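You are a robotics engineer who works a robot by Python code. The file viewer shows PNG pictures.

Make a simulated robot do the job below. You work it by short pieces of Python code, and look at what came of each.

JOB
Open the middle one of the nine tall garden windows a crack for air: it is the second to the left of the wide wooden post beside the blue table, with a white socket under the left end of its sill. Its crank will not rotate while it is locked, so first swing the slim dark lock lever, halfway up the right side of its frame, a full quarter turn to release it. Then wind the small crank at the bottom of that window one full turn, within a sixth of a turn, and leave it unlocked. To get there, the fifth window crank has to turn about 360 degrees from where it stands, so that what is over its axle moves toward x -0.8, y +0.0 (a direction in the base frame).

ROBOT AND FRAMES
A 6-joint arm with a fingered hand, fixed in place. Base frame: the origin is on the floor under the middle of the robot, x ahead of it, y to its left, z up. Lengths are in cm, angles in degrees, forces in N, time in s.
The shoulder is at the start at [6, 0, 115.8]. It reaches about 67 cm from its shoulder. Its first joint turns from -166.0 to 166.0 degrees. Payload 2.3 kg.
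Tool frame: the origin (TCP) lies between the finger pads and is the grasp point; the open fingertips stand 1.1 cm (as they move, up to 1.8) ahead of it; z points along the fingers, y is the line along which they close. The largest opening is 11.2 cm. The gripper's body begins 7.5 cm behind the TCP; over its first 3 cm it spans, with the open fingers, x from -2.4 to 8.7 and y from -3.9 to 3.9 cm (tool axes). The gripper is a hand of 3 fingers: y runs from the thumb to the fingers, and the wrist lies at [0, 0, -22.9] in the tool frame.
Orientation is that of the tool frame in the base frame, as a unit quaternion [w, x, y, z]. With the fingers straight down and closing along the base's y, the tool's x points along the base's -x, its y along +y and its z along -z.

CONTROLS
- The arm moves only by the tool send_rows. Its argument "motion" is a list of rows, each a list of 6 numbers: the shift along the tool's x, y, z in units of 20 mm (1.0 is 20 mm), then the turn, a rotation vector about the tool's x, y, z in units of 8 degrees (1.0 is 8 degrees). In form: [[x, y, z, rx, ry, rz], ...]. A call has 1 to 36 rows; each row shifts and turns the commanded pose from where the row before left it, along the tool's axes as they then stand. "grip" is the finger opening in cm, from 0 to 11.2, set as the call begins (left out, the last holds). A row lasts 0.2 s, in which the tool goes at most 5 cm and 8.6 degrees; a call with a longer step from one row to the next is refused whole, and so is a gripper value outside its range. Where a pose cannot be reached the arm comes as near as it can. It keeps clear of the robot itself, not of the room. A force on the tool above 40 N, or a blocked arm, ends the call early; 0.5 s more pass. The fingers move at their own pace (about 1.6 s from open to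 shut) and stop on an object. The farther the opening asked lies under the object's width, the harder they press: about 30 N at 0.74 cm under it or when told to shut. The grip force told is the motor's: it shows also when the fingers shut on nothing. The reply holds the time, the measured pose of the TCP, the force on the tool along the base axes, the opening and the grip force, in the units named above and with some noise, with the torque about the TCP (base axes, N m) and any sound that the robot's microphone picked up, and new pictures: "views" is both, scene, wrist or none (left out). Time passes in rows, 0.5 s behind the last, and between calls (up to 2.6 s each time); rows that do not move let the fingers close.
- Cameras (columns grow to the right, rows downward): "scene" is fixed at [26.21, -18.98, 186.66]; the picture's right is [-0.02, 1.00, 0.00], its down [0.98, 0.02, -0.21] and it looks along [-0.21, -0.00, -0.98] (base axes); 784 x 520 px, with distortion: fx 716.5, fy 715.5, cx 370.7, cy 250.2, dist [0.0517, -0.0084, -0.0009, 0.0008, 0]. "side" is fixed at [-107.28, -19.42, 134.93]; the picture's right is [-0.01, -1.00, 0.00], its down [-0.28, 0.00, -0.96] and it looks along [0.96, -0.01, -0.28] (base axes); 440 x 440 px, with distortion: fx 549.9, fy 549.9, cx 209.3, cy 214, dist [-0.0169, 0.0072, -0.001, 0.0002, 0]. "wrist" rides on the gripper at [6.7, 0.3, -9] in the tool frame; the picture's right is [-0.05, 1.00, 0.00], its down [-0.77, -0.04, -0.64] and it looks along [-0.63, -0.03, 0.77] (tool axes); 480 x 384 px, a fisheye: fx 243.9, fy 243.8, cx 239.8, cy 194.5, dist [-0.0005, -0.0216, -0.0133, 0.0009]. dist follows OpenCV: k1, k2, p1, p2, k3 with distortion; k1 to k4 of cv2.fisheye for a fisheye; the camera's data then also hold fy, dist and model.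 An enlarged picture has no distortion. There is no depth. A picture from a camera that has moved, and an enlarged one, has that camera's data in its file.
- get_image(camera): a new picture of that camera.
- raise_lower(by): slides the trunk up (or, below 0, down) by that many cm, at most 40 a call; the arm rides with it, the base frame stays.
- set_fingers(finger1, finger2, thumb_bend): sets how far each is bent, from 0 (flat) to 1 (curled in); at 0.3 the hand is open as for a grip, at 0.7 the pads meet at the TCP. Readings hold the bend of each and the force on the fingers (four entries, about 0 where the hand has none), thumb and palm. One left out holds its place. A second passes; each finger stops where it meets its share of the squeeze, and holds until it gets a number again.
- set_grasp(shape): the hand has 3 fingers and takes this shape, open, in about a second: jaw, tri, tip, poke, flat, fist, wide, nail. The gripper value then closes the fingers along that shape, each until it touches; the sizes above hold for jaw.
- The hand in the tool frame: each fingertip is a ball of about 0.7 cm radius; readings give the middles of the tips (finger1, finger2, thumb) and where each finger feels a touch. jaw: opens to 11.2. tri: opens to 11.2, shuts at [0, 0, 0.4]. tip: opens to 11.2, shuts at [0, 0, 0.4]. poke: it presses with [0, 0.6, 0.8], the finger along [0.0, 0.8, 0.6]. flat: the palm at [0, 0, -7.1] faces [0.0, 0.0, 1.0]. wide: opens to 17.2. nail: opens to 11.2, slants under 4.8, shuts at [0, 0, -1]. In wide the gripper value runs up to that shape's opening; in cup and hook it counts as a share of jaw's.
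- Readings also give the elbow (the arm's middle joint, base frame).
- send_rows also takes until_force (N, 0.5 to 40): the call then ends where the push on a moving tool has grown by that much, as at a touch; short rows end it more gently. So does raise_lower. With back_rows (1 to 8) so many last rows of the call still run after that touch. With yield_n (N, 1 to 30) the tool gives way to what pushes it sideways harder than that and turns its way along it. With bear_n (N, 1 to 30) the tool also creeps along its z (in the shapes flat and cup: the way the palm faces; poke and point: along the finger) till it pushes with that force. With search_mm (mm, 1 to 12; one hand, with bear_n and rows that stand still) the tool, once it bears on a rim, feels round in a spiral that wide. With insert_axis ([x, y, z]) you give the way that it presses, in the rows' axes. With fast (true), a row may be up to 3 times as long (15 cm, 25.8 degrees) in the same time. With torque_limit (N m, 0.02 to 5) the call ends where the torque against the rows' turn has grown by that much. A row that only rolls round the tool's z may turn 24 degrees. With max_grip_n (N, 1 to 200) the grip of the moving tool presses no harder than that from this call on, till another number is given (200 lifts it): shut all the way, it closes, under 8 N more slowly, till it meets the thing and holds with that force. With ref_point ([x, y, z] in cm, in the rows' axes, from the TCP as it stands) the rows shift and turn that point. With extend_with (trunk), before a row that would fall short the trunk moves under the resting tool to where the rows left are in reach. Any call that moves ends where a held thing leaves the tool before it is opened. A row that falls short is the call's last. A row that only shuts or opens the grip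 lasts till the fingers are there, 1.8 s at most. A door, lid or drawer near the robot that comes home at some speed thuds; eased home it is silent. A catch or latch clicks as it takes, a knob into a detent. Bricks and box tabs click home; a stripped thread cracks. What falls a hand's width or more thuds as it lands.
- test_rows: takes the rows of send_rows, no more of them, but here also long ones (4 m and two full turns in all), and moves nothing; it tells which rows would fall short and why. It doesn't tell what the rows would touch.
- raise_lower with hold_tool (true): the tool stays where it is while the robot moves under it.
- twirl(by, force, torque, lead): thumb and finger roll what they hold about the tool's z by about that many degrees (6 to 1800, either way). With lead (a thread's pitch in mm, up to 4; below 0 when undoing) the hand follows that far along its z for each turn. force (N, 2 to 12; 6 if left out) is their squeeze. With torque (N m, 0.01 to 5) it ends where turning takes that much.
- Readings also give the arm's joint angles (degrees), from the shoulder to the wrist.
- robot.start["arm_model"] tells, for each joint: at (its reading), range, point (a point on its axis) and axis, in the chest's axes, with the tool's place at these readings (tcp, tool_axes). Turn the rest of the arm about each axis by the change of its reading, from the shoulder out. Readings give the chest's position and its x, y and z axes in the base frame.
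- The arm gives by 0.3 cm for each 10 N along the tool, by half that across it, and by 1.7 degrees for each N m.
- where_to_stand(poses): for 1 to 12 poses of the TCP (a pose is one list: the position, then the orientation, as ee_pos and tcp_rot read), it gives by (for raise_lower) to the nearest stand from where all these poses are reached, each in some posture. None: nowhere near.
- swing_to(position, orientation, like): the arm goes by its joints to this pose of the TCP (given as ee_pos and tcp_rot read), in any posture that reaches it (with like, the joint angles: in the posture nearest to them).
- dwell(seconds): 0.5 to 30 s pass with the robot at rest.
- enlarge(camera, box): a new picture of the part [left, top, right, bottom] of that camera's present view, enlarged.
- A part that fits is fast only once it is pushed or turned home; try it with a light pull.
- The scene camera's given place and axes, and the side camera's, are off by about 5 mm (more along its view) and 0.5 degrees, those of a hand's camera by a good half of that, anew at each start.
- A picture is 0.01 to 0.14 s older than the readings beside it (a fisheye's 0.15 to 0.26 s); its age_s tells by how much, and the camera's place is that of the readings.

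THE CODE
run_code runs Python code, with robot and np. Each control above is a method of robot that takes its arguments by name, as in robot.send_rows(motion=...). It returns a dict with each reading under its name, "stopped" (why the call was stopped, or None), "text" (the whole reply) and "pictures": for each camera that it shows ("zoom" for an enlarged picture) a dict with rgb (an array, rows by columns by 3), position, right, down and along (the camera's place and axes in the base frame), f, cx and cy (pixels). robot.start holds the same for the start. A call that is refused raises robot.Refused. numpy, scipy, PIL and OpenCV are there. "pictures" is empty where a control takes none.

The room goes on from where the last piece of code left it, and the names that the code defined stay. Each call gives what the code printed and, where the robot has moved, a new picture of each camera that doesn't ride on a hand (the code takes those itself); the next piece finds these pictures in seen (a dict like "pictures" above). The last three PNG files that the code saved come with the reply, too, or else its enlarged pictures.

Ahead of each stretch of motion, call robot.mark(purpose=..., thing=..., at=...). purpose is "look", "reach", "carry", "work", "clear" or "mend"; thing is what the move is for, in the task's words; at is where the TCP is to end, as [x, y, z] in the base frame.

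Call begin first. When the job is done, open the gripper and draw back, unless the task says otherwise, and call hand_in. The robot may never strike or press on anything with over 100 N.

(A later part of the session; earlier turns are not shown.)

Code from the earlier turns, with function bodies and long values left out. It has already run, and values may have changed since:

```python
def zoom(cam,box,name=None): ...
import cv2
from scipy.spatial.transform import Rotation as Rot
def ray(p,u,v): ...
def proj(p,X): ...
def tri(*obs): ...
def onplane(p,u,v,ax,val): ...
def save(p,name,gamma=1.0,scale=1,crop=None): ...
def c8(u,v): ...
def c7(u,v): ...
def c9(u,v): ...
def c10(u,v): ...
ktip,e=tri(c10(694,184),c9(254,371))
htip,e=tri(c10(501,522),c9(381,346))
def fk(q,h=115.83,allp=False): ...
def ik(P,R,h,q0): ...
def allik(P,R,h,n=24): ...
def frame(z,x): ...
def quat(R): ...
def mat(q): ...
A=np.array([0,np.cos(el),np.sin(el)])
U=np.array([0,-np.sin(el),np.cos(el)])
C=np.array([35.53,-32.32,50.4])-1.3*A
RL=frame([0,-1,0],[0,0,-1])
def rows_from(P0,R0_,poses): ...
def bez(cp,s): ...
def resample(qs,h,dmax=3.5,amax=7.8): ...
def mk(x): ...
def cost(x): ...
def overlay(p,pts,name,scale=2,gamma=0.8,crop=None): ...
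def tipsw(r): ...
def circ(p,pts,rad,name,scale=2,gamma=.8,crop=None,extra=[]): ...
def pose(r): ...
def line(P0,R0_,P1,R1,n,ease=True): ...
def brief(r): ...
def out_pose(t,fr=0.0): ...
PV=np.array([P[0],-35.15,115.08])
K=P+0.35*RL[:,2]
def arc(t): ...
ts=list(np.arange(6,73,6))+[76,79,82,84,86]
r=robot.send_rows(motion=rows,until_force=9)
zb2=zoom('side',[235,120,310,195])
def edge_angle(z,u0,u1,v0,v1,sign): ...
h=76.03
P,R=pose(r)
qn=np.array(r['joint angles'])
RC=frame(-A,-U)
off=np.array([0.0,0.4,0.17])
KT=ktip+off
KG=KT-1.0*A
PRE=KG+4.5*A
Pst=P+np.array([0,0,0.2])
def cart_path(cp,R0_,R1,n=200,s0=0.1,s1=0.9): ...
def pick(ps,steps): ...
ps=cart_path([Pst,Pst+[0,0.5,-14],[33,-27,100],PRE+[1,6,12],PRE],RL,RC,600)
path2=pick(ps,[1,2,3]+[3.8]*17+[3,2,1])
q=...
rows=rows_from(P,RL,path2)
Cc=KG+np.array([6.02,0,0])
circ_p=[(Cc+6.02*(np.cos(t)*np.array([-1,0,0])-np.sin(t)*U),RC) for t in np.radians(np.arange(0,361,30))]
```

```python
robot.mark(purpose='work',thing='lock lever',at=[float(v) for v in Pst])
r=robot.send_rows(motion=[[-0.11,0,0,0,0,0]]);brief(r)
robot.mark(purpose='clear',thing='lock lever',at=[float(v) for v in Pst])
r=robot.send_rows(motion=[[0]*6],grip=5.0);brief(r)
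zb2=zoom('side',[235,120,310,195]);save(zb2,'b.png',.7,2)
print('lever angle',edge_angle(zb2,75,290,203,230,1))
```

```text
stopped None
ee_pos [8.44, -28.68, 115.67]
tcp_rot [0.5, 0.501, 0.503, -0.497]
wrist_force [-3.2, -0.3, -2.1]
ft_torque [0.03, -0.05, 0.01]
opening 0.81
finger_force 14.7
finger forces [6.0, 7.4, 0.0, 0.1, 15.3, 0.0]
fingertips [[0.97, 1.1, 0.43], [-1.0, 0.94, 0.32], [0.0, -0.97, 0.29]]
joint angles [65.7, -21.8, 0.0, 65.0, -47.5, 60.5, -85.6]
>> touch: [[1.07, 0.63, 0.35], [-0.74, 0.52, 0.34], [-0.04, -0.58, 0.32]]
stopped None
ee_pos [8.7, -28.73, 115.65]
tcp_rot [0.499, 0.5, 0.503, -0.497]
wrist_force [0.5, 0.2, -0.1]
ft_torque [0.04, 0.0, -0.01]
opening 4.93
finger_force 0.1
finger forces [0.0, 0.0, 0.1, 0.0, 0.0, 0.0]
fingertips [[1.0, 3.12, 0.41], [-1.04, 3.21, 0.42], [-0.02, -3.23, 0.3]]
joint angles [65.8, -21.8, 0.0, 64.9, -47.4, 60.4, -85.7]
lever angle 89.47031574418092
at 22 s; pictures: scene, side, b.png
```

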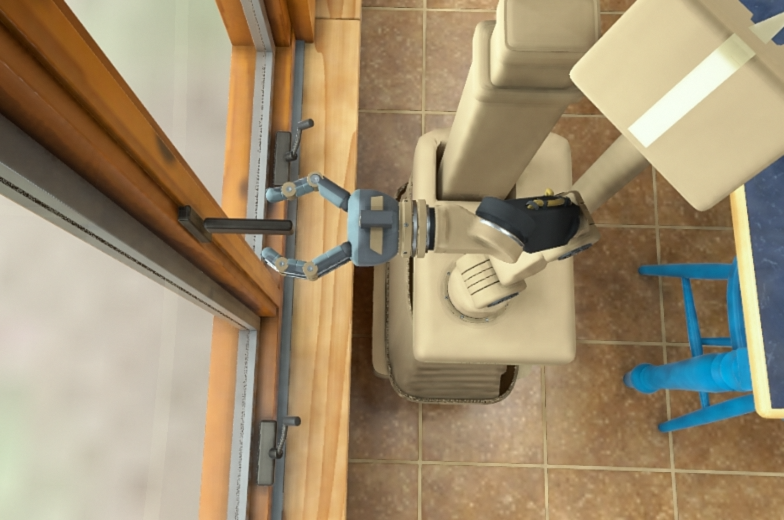

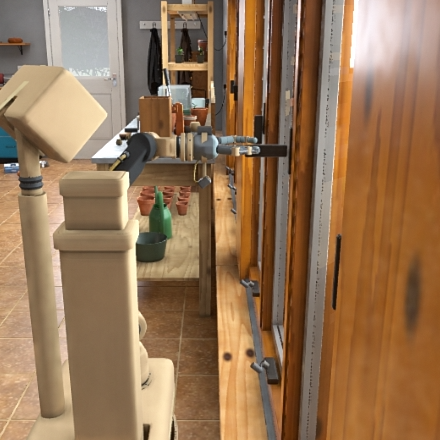

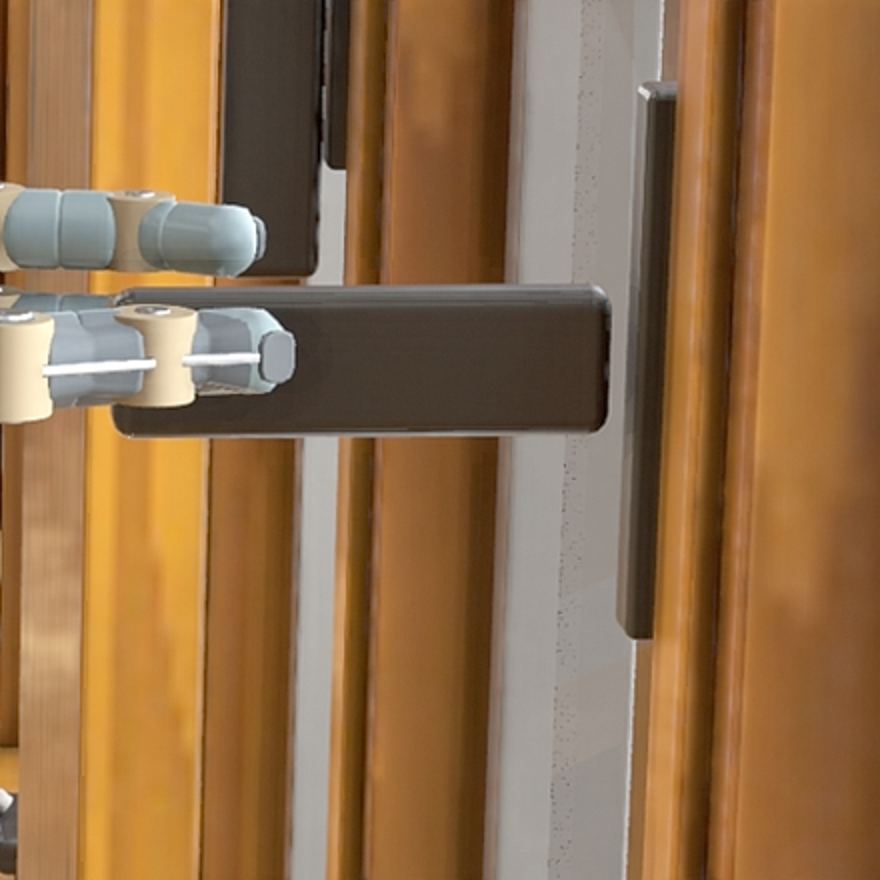

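```python
P,R=pose(r)
robot.mark(purpose='reach',thing='fifth window crank',at=[float(v) for v in PRE])
rows=rows_from(P,R,path2)
r=robot.send_rows(motion=rows);brief(r)
tp=tipsw(r);print(tp,PRE)
za=zoom('scene',[235,380,375,480]);circ(za,tp,.7,'a.png',1.5,extra=[ktip,htip])
zb=zoom('side',[215,320,290,395]);circ(zb,tp,.7,'b.png',2,extra=[ktip,htip])
zc=zoom('wrist',[140,70,360,246]);circ(zc,tp,.7,'c.png',2,gamma=.8,extra=[KT,KT-3.2*A,htip+off])
```

```text
stopped None
ee_pos [29.08, -29.85, 52.85]
tcp_rot [0.295, 0.643, 0.642, -0.296]
wrist_force [0.2, 0.3, 0.8]
ft_torque [0.0, 0.02, 0.01]
opening 4.98
finger_force 0.0
finger forces [0.0, 0.0, 0.1, 0.0, 0.1, 0.1]
fingertips [[1.03, 3.19, 0.42], [-1.04, 3.21, 0.42], [-0.02, -3.23, 0.3]]
joint angles [27.8, 51.1, 0.0, 118.7, -122.8, 52.8, 63.1]
[[ 32.27 -29.5   51.79]
 [ 32.29 -30.85  53.36]
 [ 25.85 -30.08  52.67]] [ 29.51 -29.28  52.87]
at 28 s; pictures: scene, side, a.png, b.png, c.png
```

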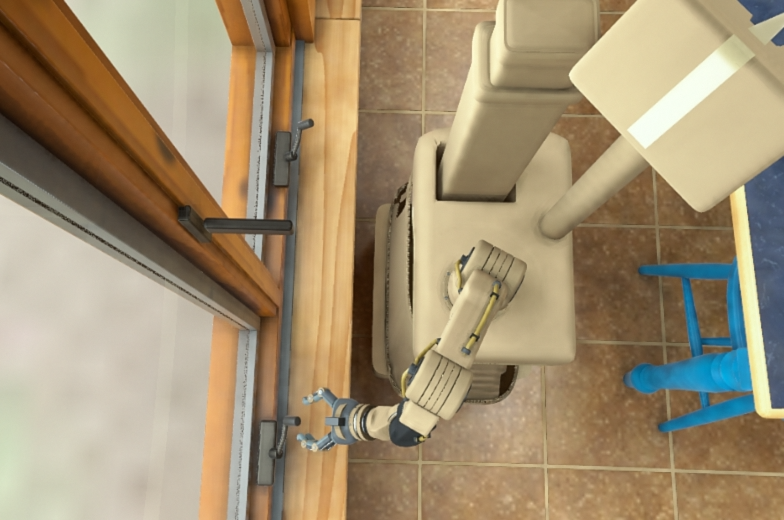

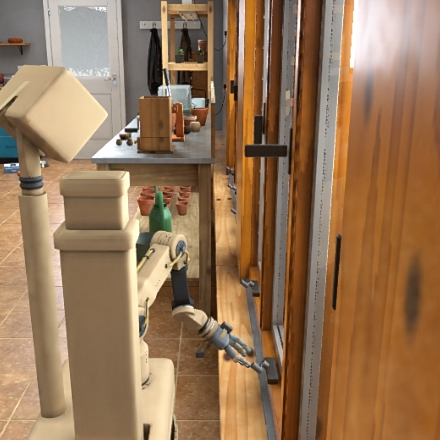

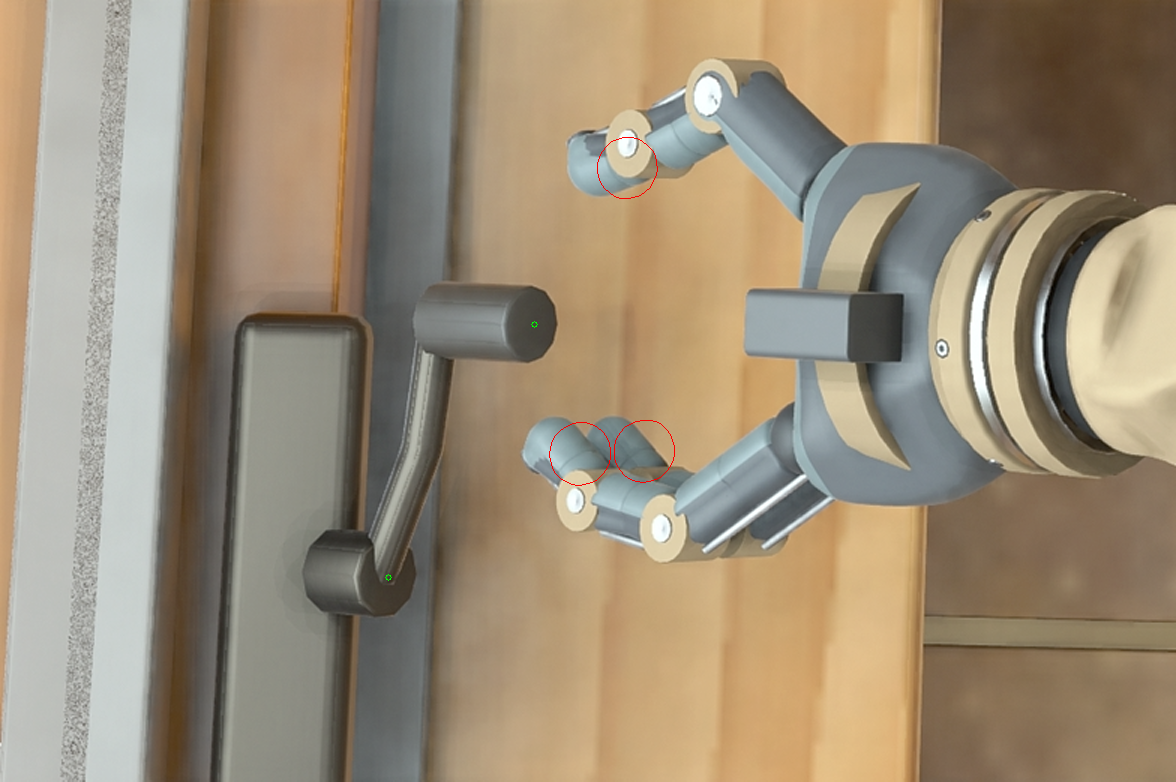

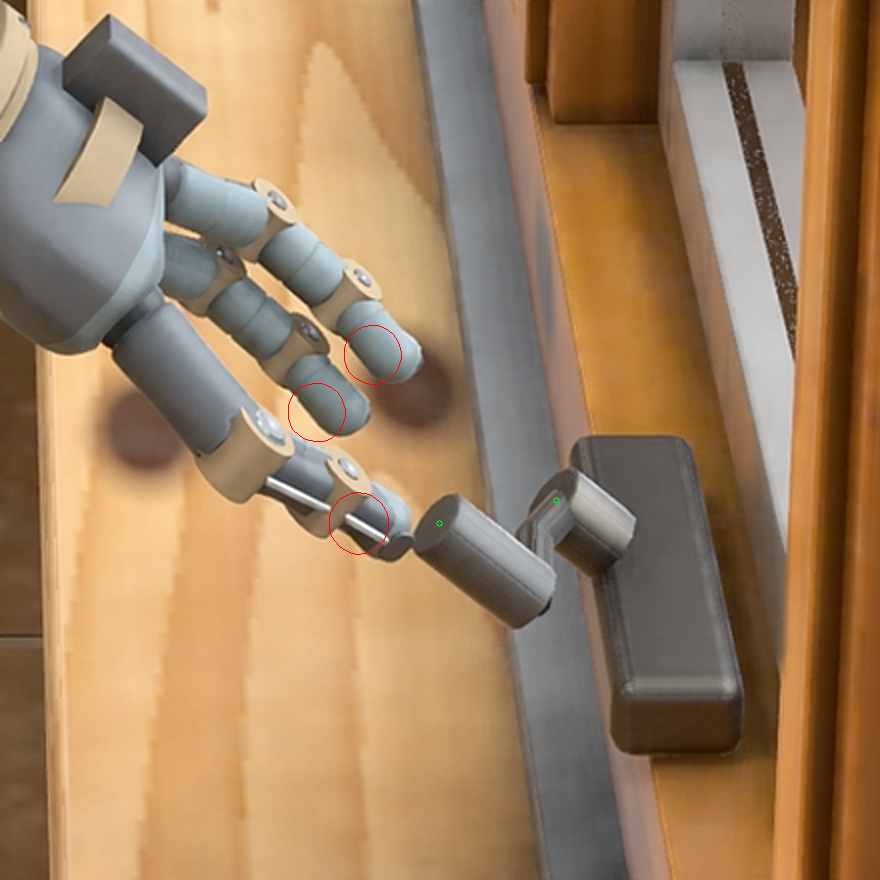

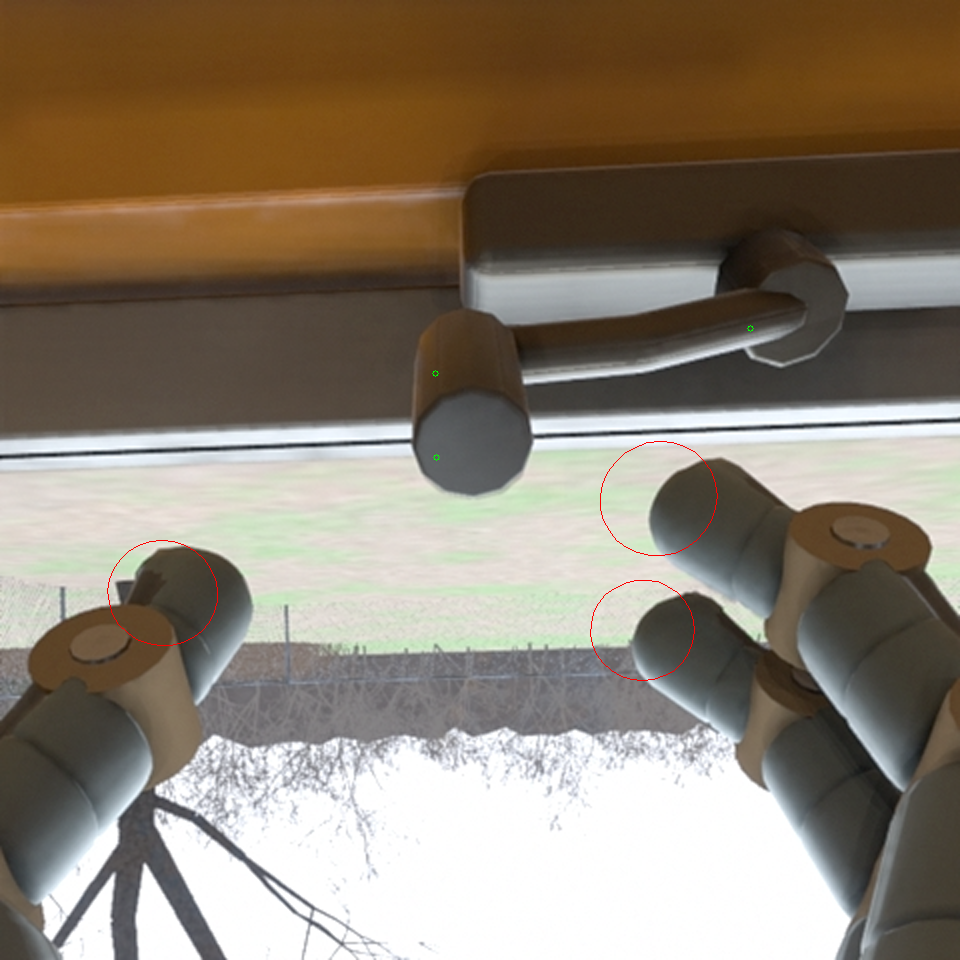

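```python
P,R=pose(r);print(R[:,2],-A)
KT=np.array([29.55,-31.7,50.38]);KG=KT-1.05*A
robot.mark(purpose='reach',thing='fifth window crank',at=[float(v) for v in KG])
mid=KT+1.2*A
rows=rows_from(P,R,[(P+(mid-P)*.5,RC),(mid,RC)]+line(mid,RC,KG,RC,3))
r=robot.send_rows(motion=rows,grip=3.4);brief(r);print(KG)
za=zoom('scene',[235,380,375,480]);save(za,'a.png')
zb=zoom('side',[215,320,290,395]);save(zb,'b.png',1,2)
zc=zoom('wrist',[140,70,360,246]);save(zc,'c.png',.8,1.5)
```

```text
[-0.   -0.76 -0.65] [-0.   -0.75 -0.66]
stopped None
ee_pos [29.81, -32.32, 49.86]
tcp_rot [0.292, 0.644, 0.643, -0.293]
wrist_force [-0.2, 0.1, 0.7]
ft_torque [-0.01, 0.01, -0.01]
opening 3.33
finger_force 0.1
finger forces [0.0, 0.1, 0.0, 0.0, 0.0, 0.0]
fingertips [[0.91, 2.31, 0.45], [-1.02, 2.29, 0.48], [-0.07, -2.41, 0.34]]
joint angles [32.2, 59.7, 0.0, 109.4, -126.1, 51.1, 63.0]
[ 29.55 -32.49  49.69]
at 29 s; pictures: scene, side, a.png, b.png, c.png
```

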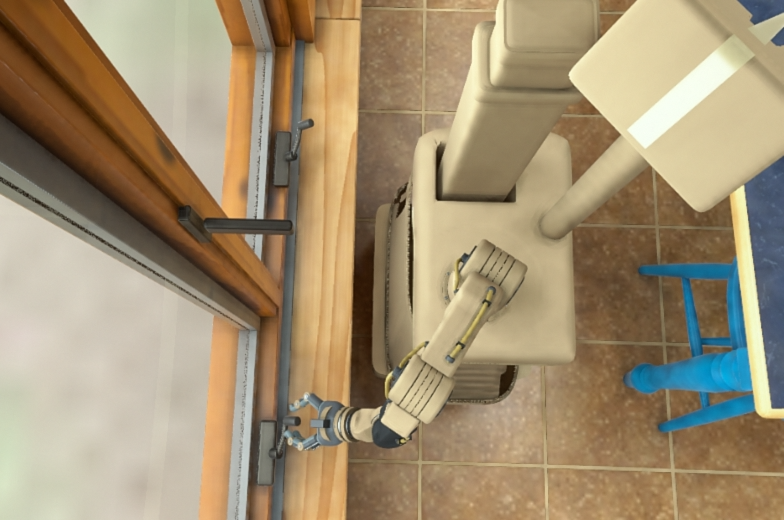

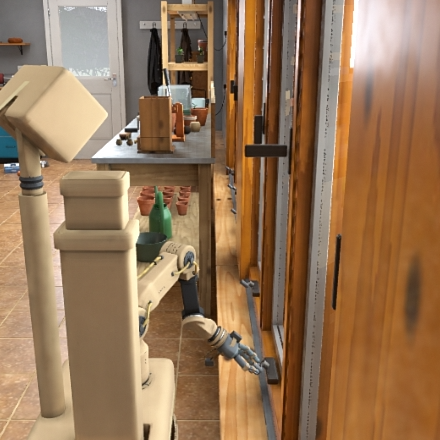

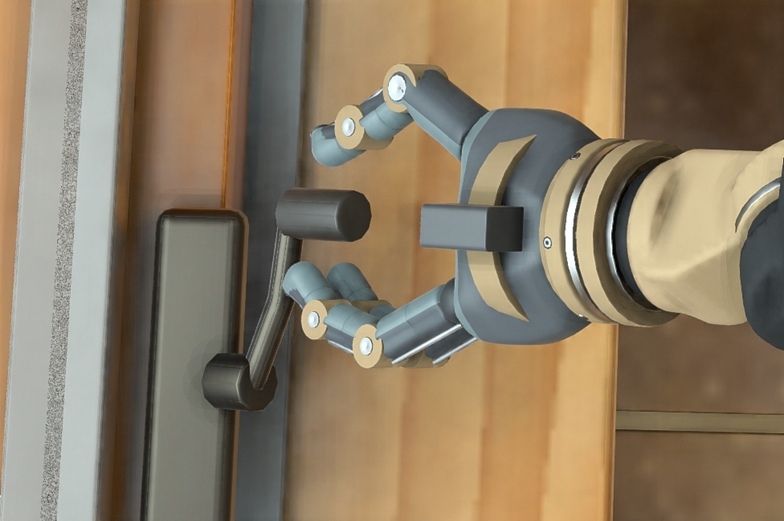

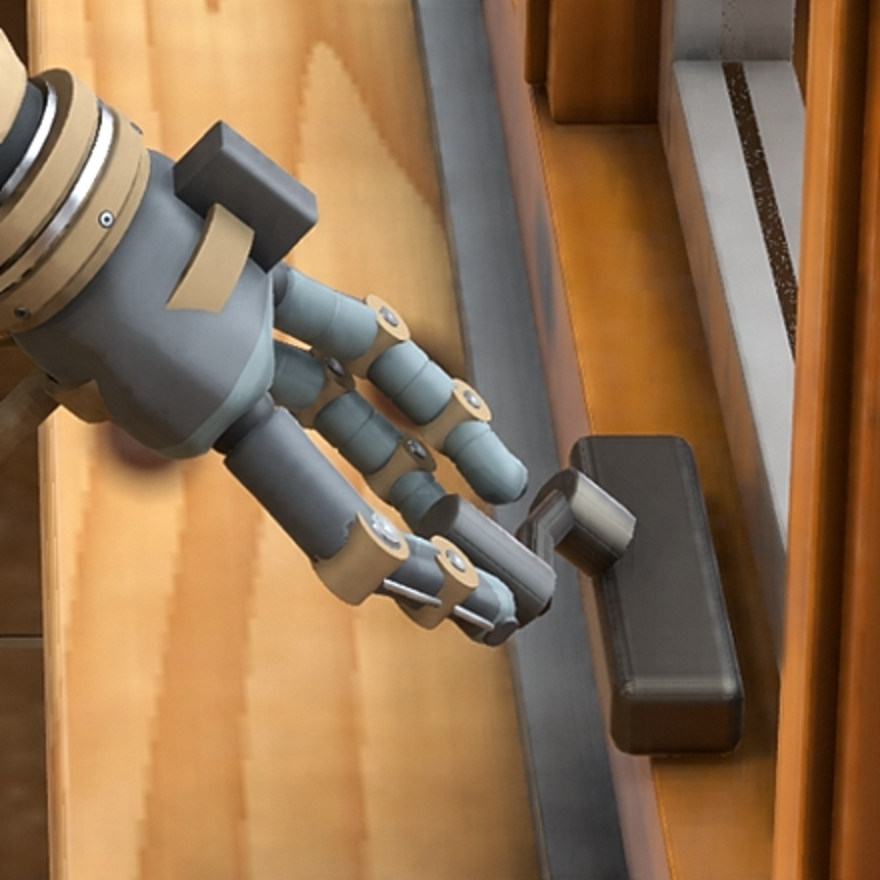

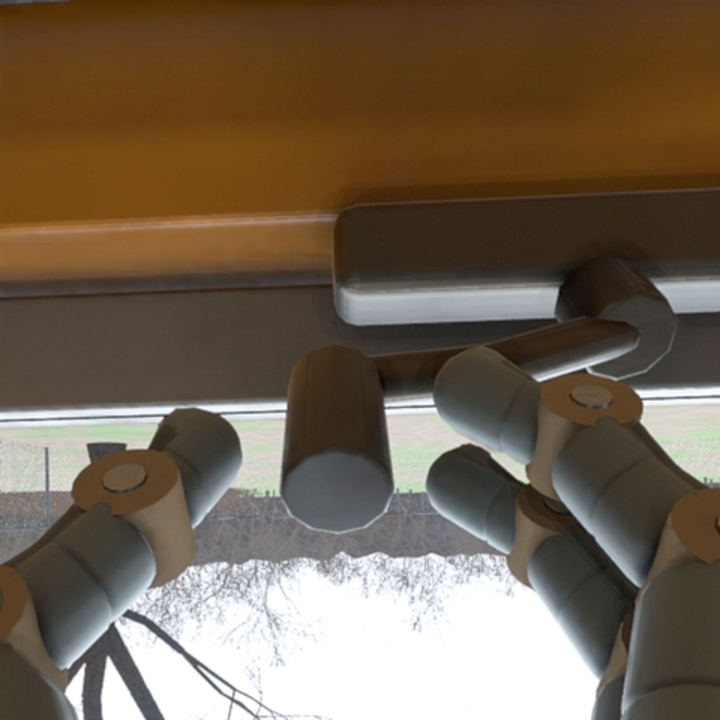

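```python
r=robot.send_rows(motion=[[0]*6],grip=0,max_grip_n=14);print(r['text'])
za=zoom('scene',[235,380,375,480]);save(za,'a.png')
zb=zoom('side',[215,320,290,395]);save(zb,'b.png',1,2)
zc=zoom('wrist',[140,70,360,246]);save(zc,'c.png',.8,1.5)
```

```text
clock: 31.0
ee_pos: [29.76, -32.21, 49.79]
tcp_rot: [0.292, 0.644, 0.643, -0.293]
wrist_force: [0.2, 0.0, 1.0]
mean force: [0.09, 0.06, 0.16]
ft_torque: [0.0, 0.0, 0.03]
opening: 1.02
finger_force: 6.9
shape: jaw
bend: [0.67, 0.66, 0.65]
finger forces: [1.4, 0.4, 0.0, 0.0, 0.4, 0.0]
fingertips: [[1.07, 1.1, 0.45], [-0.98, 1.24, 0.48], [0.0, -1.57, 0.29]]
touch: [[0.61, 0.7, 0.53], [-0.52, 0.8, 0.45], [0.0, -0.9, 0.42]]
joint angles: [32.2, 59.8, 0.0, 109.4, -126.2, 51.2, 63.1]
elbow: [24.29, -11.47, 85.01]
joints allow a turn about the tool's z of: [110.0, -230.0]
trunk travel left (down, up): [-11.5, 47.5]
chest position: [0.01, -0.03, 75.99]
chest axes: [[1.0, 0.0, 0.0003], [0.0, 1.0, -0.0005], [-0.0003, 0.0005, 1.0]]
at 31 s; pictures: scene, side, a.png, b.png, c.png
```

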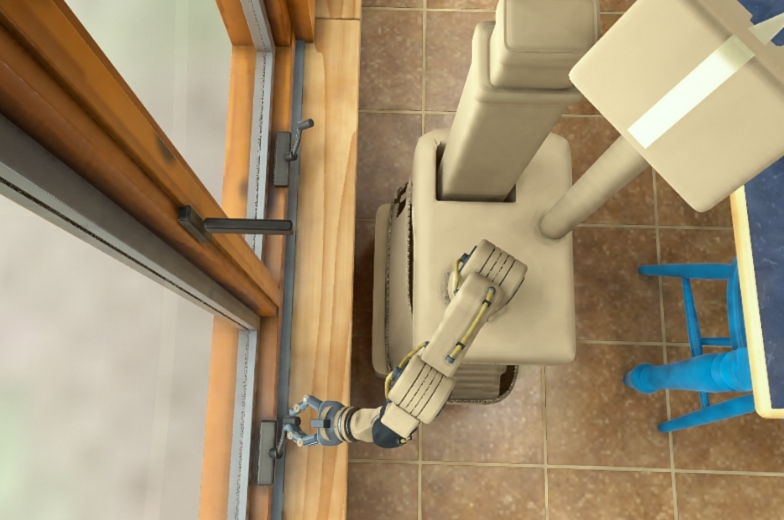

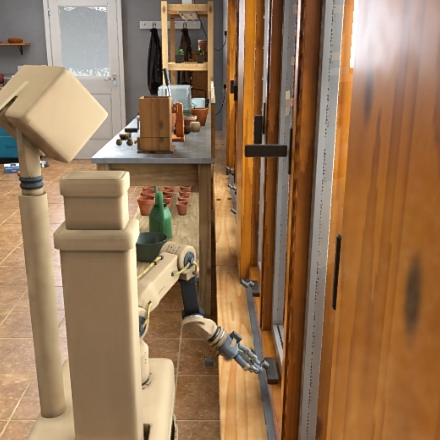

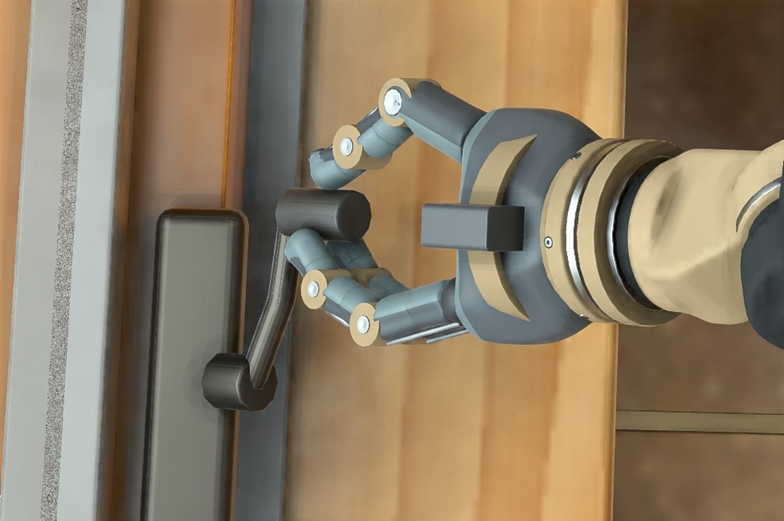

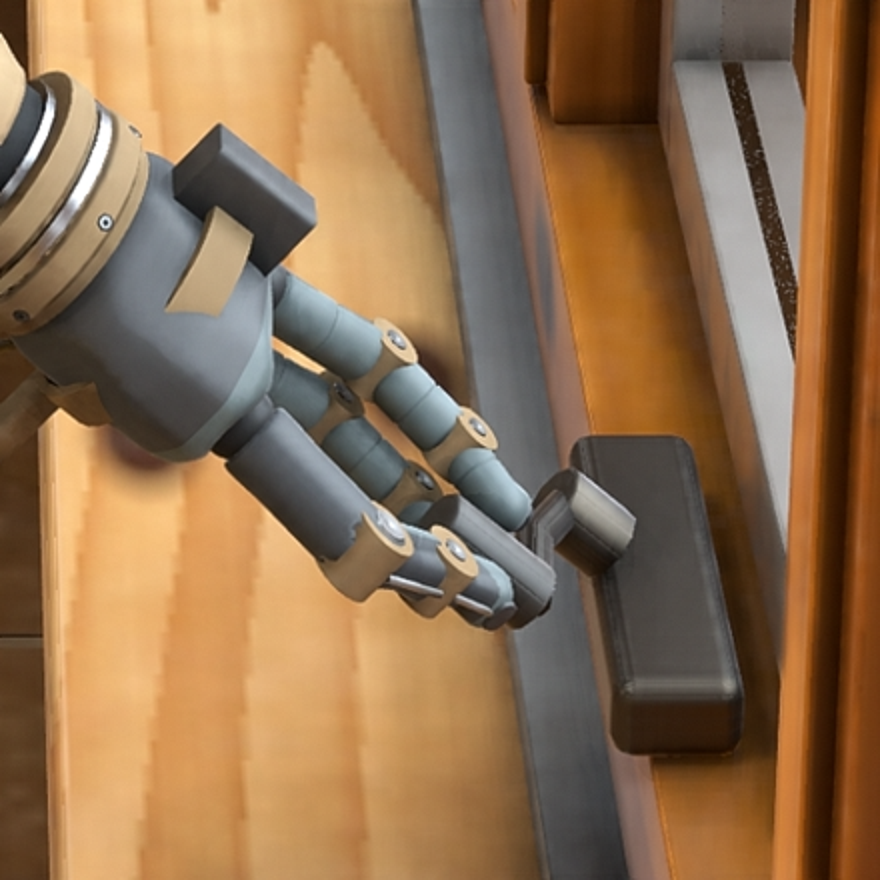

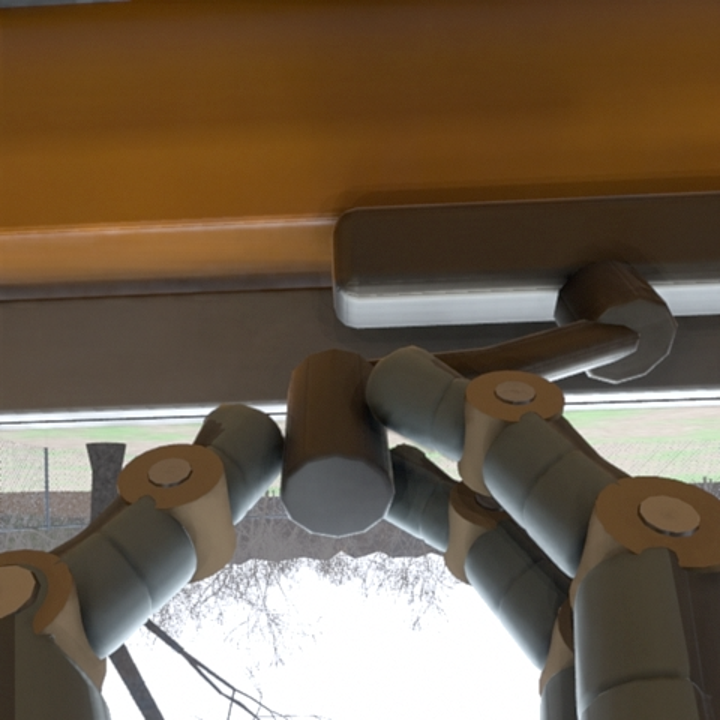

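```python
P0c,_=pose(r);rad=6.02
def crows(ts,rad=6.02):
    t=np.radians(ts);return [[float(rad*(np.sin(b)-np.sin(a))/2),float(-rad*(np.cos(b)-np.cos(a))/2),0,0,0,0] for a,b in zip(t[:-1],t[1:])]
Cc=P0c+[rad,0,0]
def cpos(t): t=np.radians(t);return Cc+rad*(-np.cos(t)*np.array([1,0,0])-np.sin(t)*U)
robot.mark(purpose='work',thing='fifth window crank',at=[float(v) for v in cpos(90)])
r=robot.send_rows(motion=[[0]*6]+crows([0,4,10,20,30,40,50,60,70,80,90]),until_force=16);print(r['text'])
print('F tool',RC.T@np.array(r['wrist_force']),cpos(90))
za=zoom('scene',[235,400,375,500]);save(za,'a.png')
zc=zoom('wrist',[140,70,360,246]);save(zc,'c.png',.8,1.5)
```

```text
clock: 35.2
ee_pos: [33.84, -27.87, 44.84]
tcp_rot: [0.289, 0.647, 0.642, -0.293]
wrist_force: [-0.6, 4.8, 0.3]
ft_torque: [0.0, -0.06, 0.0]
opening: 0.86
finger_force: 14.4
shape: jaw
bend: [0.75, 0.68, 0.66]
finger forces: [0.0, 10.0, 0.1, 0.0, 14.2, 0.0]
fingertips: [[0.99, -0.22, -0.08], [-1.02, 0.98, 0.43], [0.03, -1.39, 0.31]]
touch: [-, [-0.96, 0.59, 0.41], [-0.32, -0.85, 0.28]]
joint angles: [21.2, 72.6, 0.0, 95.7, -114.1, 53.0, 60.3]
elbow: [27.46, -8.13, 80.24]
joints allow a turn about the tool's z of: [110.0, -230.0]
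trunk travel left (down, up): [-11.5, 47.5]
chest position: [0.05, -0.02, 76.0]
chest axes: [[1.0, 0.0002, 0.0], [-0.0002, 1.0, -0.0007], [0.0, 0.0007, 1.0]]
stopped in row 11: the force on the tool changed by as much as was asked; the commanded pose now lies on the row's line, as far along as the tool got
F tool [ 2.92 -0.6  -3.82] [ 35.78 -28.26  45.25]
at 35 s; pictures: scene, side, a.png, c.png
```

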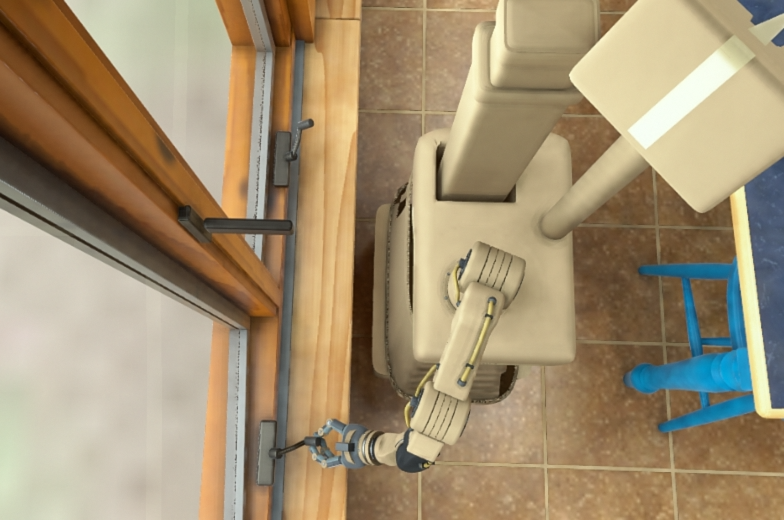

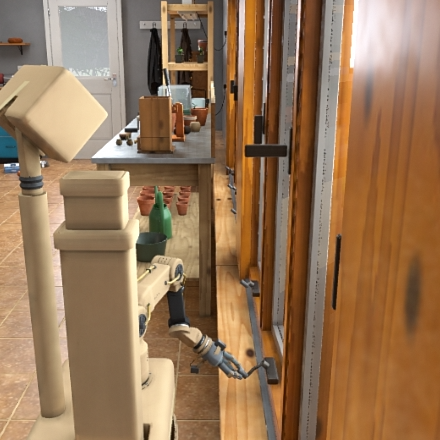

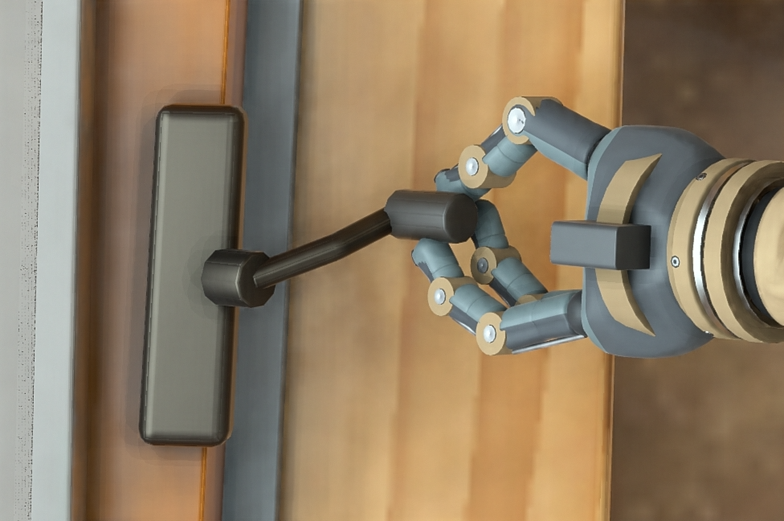

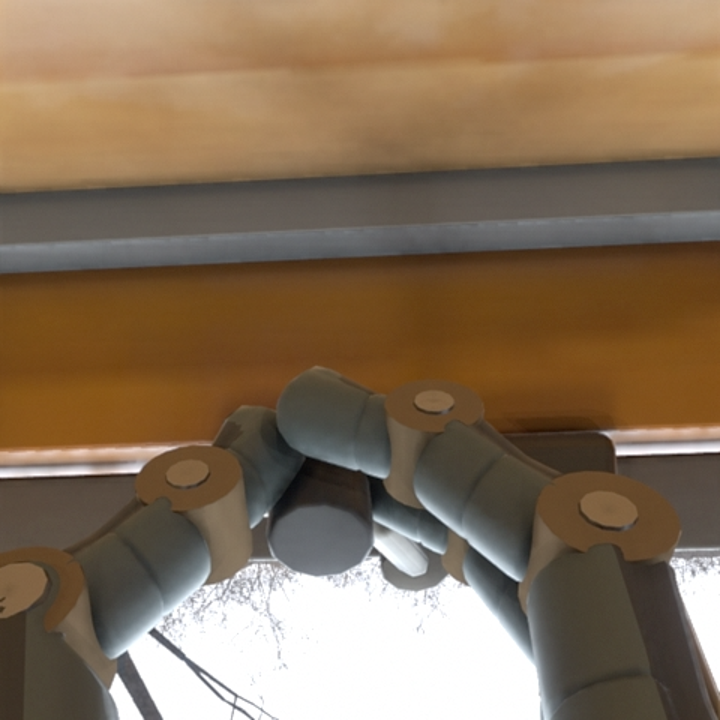

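```python
zb=zoom('side',[215,330,290,405]);save(zb,'b.png',.8,2)
za=zoom('scene',[250,415,355,485]);save(za,'a.png',.8,1.5)
P,R=pose(r)
q=np.array(r['joint angles'])
def Rz(a): return Rot.from_rotvec([0,0,np.radians(a)]).as_matrix()
for t in range(70,371,30):
    q0=q.copy()
    if t==70: q0[6]-=200
    q,e=ik(cpos(t),RC@Rz(t-70-200),h,q0);print(t,q.round(),round(e,2))
```

```text
70 [  22.   71.    0.   97. -115.   53. -140.] 0.0
100 [  20.   75.    0.   86. -106.   53. -120.] 0.0
130 [  20.   77.    0.   75.  -97.   53. -103.] 0.0
160 [ 21.  77.   0.  67. -90.  54. -85.] 0.0
190 [ 24.  74.   0.  65. -88.  54. -61.] 0.0
220 [ 27.  69.   0.  70. -89.  51. -31.] 0.0
250 [ 30.  62.   0.  80. -94.  48.   4.] 0.0
280 [  33.   57.    0.   91. -103.   46.   45.] 0.0
310 [  35.   55.    0.  102. -115.   46.   88.] 0.0
340 [  34.   57.    0.  108. -124.   49.  129.] 0.0
370 [  31.   61.    0.  110. -127.   52.  165.] 0.0
at 35 s; pictures: b.png, a.png
```

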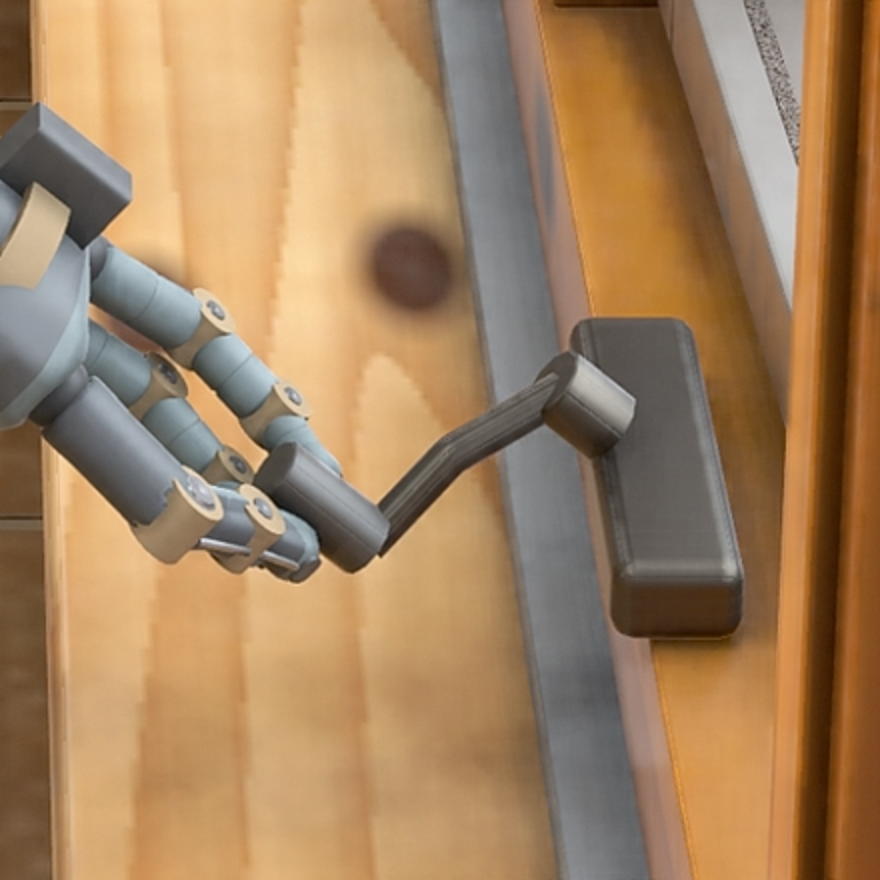

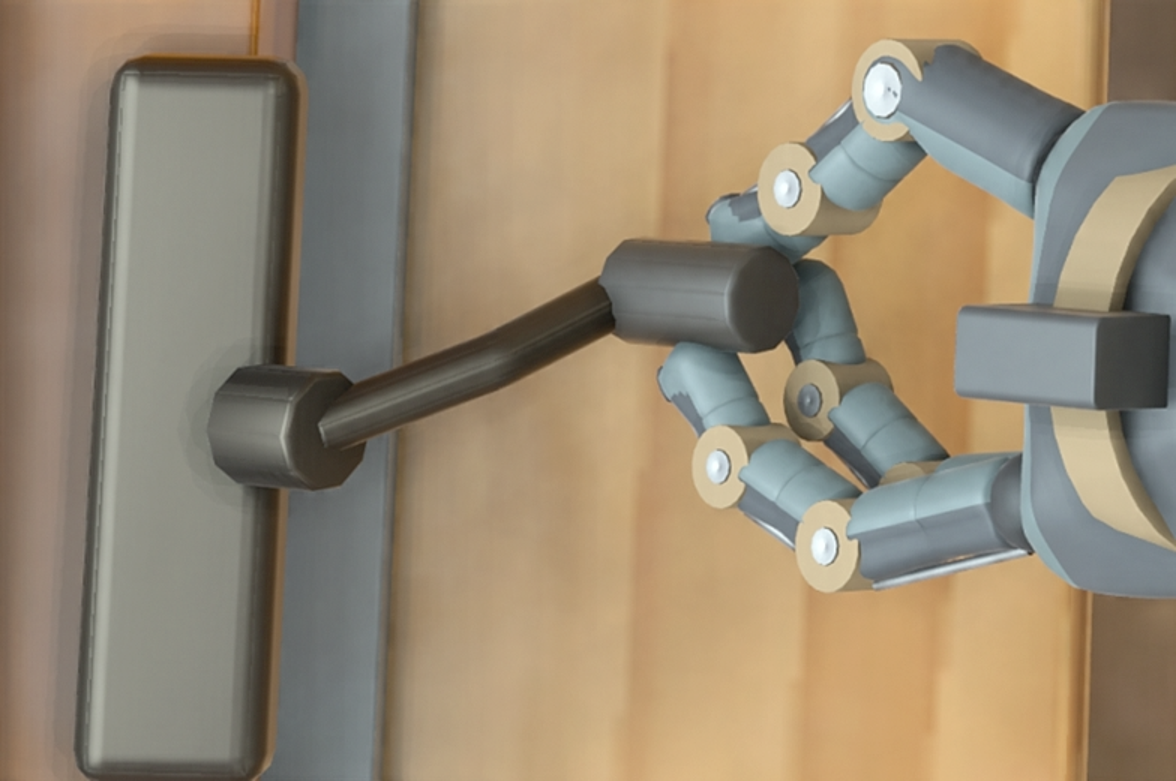

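```python
k2,e=tri((za,763/1.5,299/1.5),(zb,274/2,468/2));print(k2,e)
h2,e=tri((za,324/1.5,431/1.5),(zb,552/2,383/2));print(h2,htip,e)
d=k2-ktip;elv=np.degrees(np.arctan2(d[1],-d[2]));print('elev from motion',elv)
for el_ in (40,41,42,elv):
    a_=np.array([0,np.cos(np.radians(el_)),np.sin(np.radians(el_))]);u_=np.array([0,-a_[2],a_[1]])
    for k in (ktip,k2):
        v=k-htip;print(round(el_,1),'along',round(v@a_,2),'r',round(np.hypot(v[0],v@u_),2),'t',round(np.degrees(np.arctan2(-v@u_,-v[0])),1))
o2=KT-ktip;print('offset',o2,'knob in tool',R.T@(k2+o2-P))
print('first grip',RC.T@(KT-P0c))
```

```text
[ 33.25 -28.68  46.33] [0.06, 0.06]
[ 35.49 -35.83  47.33] [ 35.53 -35.84  47.33] [0.09, 0.09]
elev from motion 41.76701960163972
40 along 4.67 r 6.03 t -0.8
40 along 4.84 r 5.84 t 66.9
41 along 4.67 r 6.03 t -0.0
41 along 4.75 r 5.91 t 67.2
42 along 4.67 r 6.03 t 0.7
42 along 4.65 r 5.99 t 67.5
41.8 along 4.67 r 6.03 t 0.5
41.8 along 4.67 r 5.97 t 67.5
offset [ 0.04  0.62 -0.02] knob in tool [-1.23 -0.55 -0.82]
first grip [-0.11 -0.21 -0.77]
at 35 s; pictures: none, as the robot has not moved
```

```python
el=np.radians(41.4);A=np.array([0,np.cos(el),np.sin(el)]);U=np.array([0,-np.sin(el),np.cos(el)]);RC=frame(-A,-U)
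Cc=np.array([35.66,-32.25,49.76]);rad=6.0
def hand_at(t):
    R_=RC@Rz(t-270);return cpos(t)+0.13*R_[:,1],R_
Pt,Rt=hand_at(67.2)
robot.mark(purpose='mend',thing='fifth window crank',at=[float(v) for v in Pt])
r=robot.send_rows(motion=[[0]*6],grip=4.0);brief(r)
P,R=pose(r)
rows=rows_from(P,R,[(Pt,RC)])+[[0,0,0,0,0,-202.8/9/8]]*9
print(np.array(rows[0]),robot.test_rows(motion=rows)['text'])
r=robot.send_rows(motion=rows);brief(r);print(Pt,quat(Rt))
za=zoom('scene',[250,415,355,485]);save(za,'a.png',.8,1.5)
zb=zoom('side',[215,330,290,405]);save(zb,'b.png',.8,2)
zc=zoom('wrist',[140,70,360,246]);save(zc,'c.png',.8,1.5)
```

```text
stopped None
ee_pos [33.82, -27.89, 44.83]
tcp_rot [0.289, 0.646, 0.642, -0.294]
wrist_force [-0.6, 0.6, -0.3]
ft_torque [0.04, 0.01, -0.01]
opening 4.0
finger_force 0.1
finger forces [0.0, 0.1, 0.0, 0.0, 0.1, 0.0]
fingertips [[1.01, 2.58, 0.37], [-0.99, 2.59, 0.52], [-0.02, -2.8, 0.25]]
joint angles [21.2, 72.7, 0.0, 95.5, -114.0, 53.1, 60.2]
[-0.55 -0.3   0.01 -0.06  0.01 -0.02] every row is in reach
fingertips at the last pose, as now bent (base frame): [[31.2, -30.4, 47.0], [30.4, -29.2, 45.5], [35.8, -28.3, 44.8]]
stopped None
ee_pos [33.21, -28.88, 45.78]
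tcp_rot [0.342, 0.76, -0.503, 0.229]
wrist_force [-1.1, -0.7, 0.0]
ft_torque [0.0, -0.01, 0.0]
opening 3.98
finger_force 0.1
finger forces [0.0, 0.0, 0.0, 0.0, 0.0, 0.0]
fingertips [[1.01, 2.58, 0.37], [-0.99, 2.59, 0.52], [-0.02, -2.8, 0.25]]
joint angles [23.3, 69.9, 0.0, 98.7, -117.1, 52.3, -141.4]
[ 33.22 -28.63  45.65] [np.float64(0.342759050139388), np.float64(0.7591271479624451), np.float64(-0.5043628712427491), np.float64(0.22772856844436223)]
at 40 s; pictures: scene, side, a.png, b.png, c.png
```

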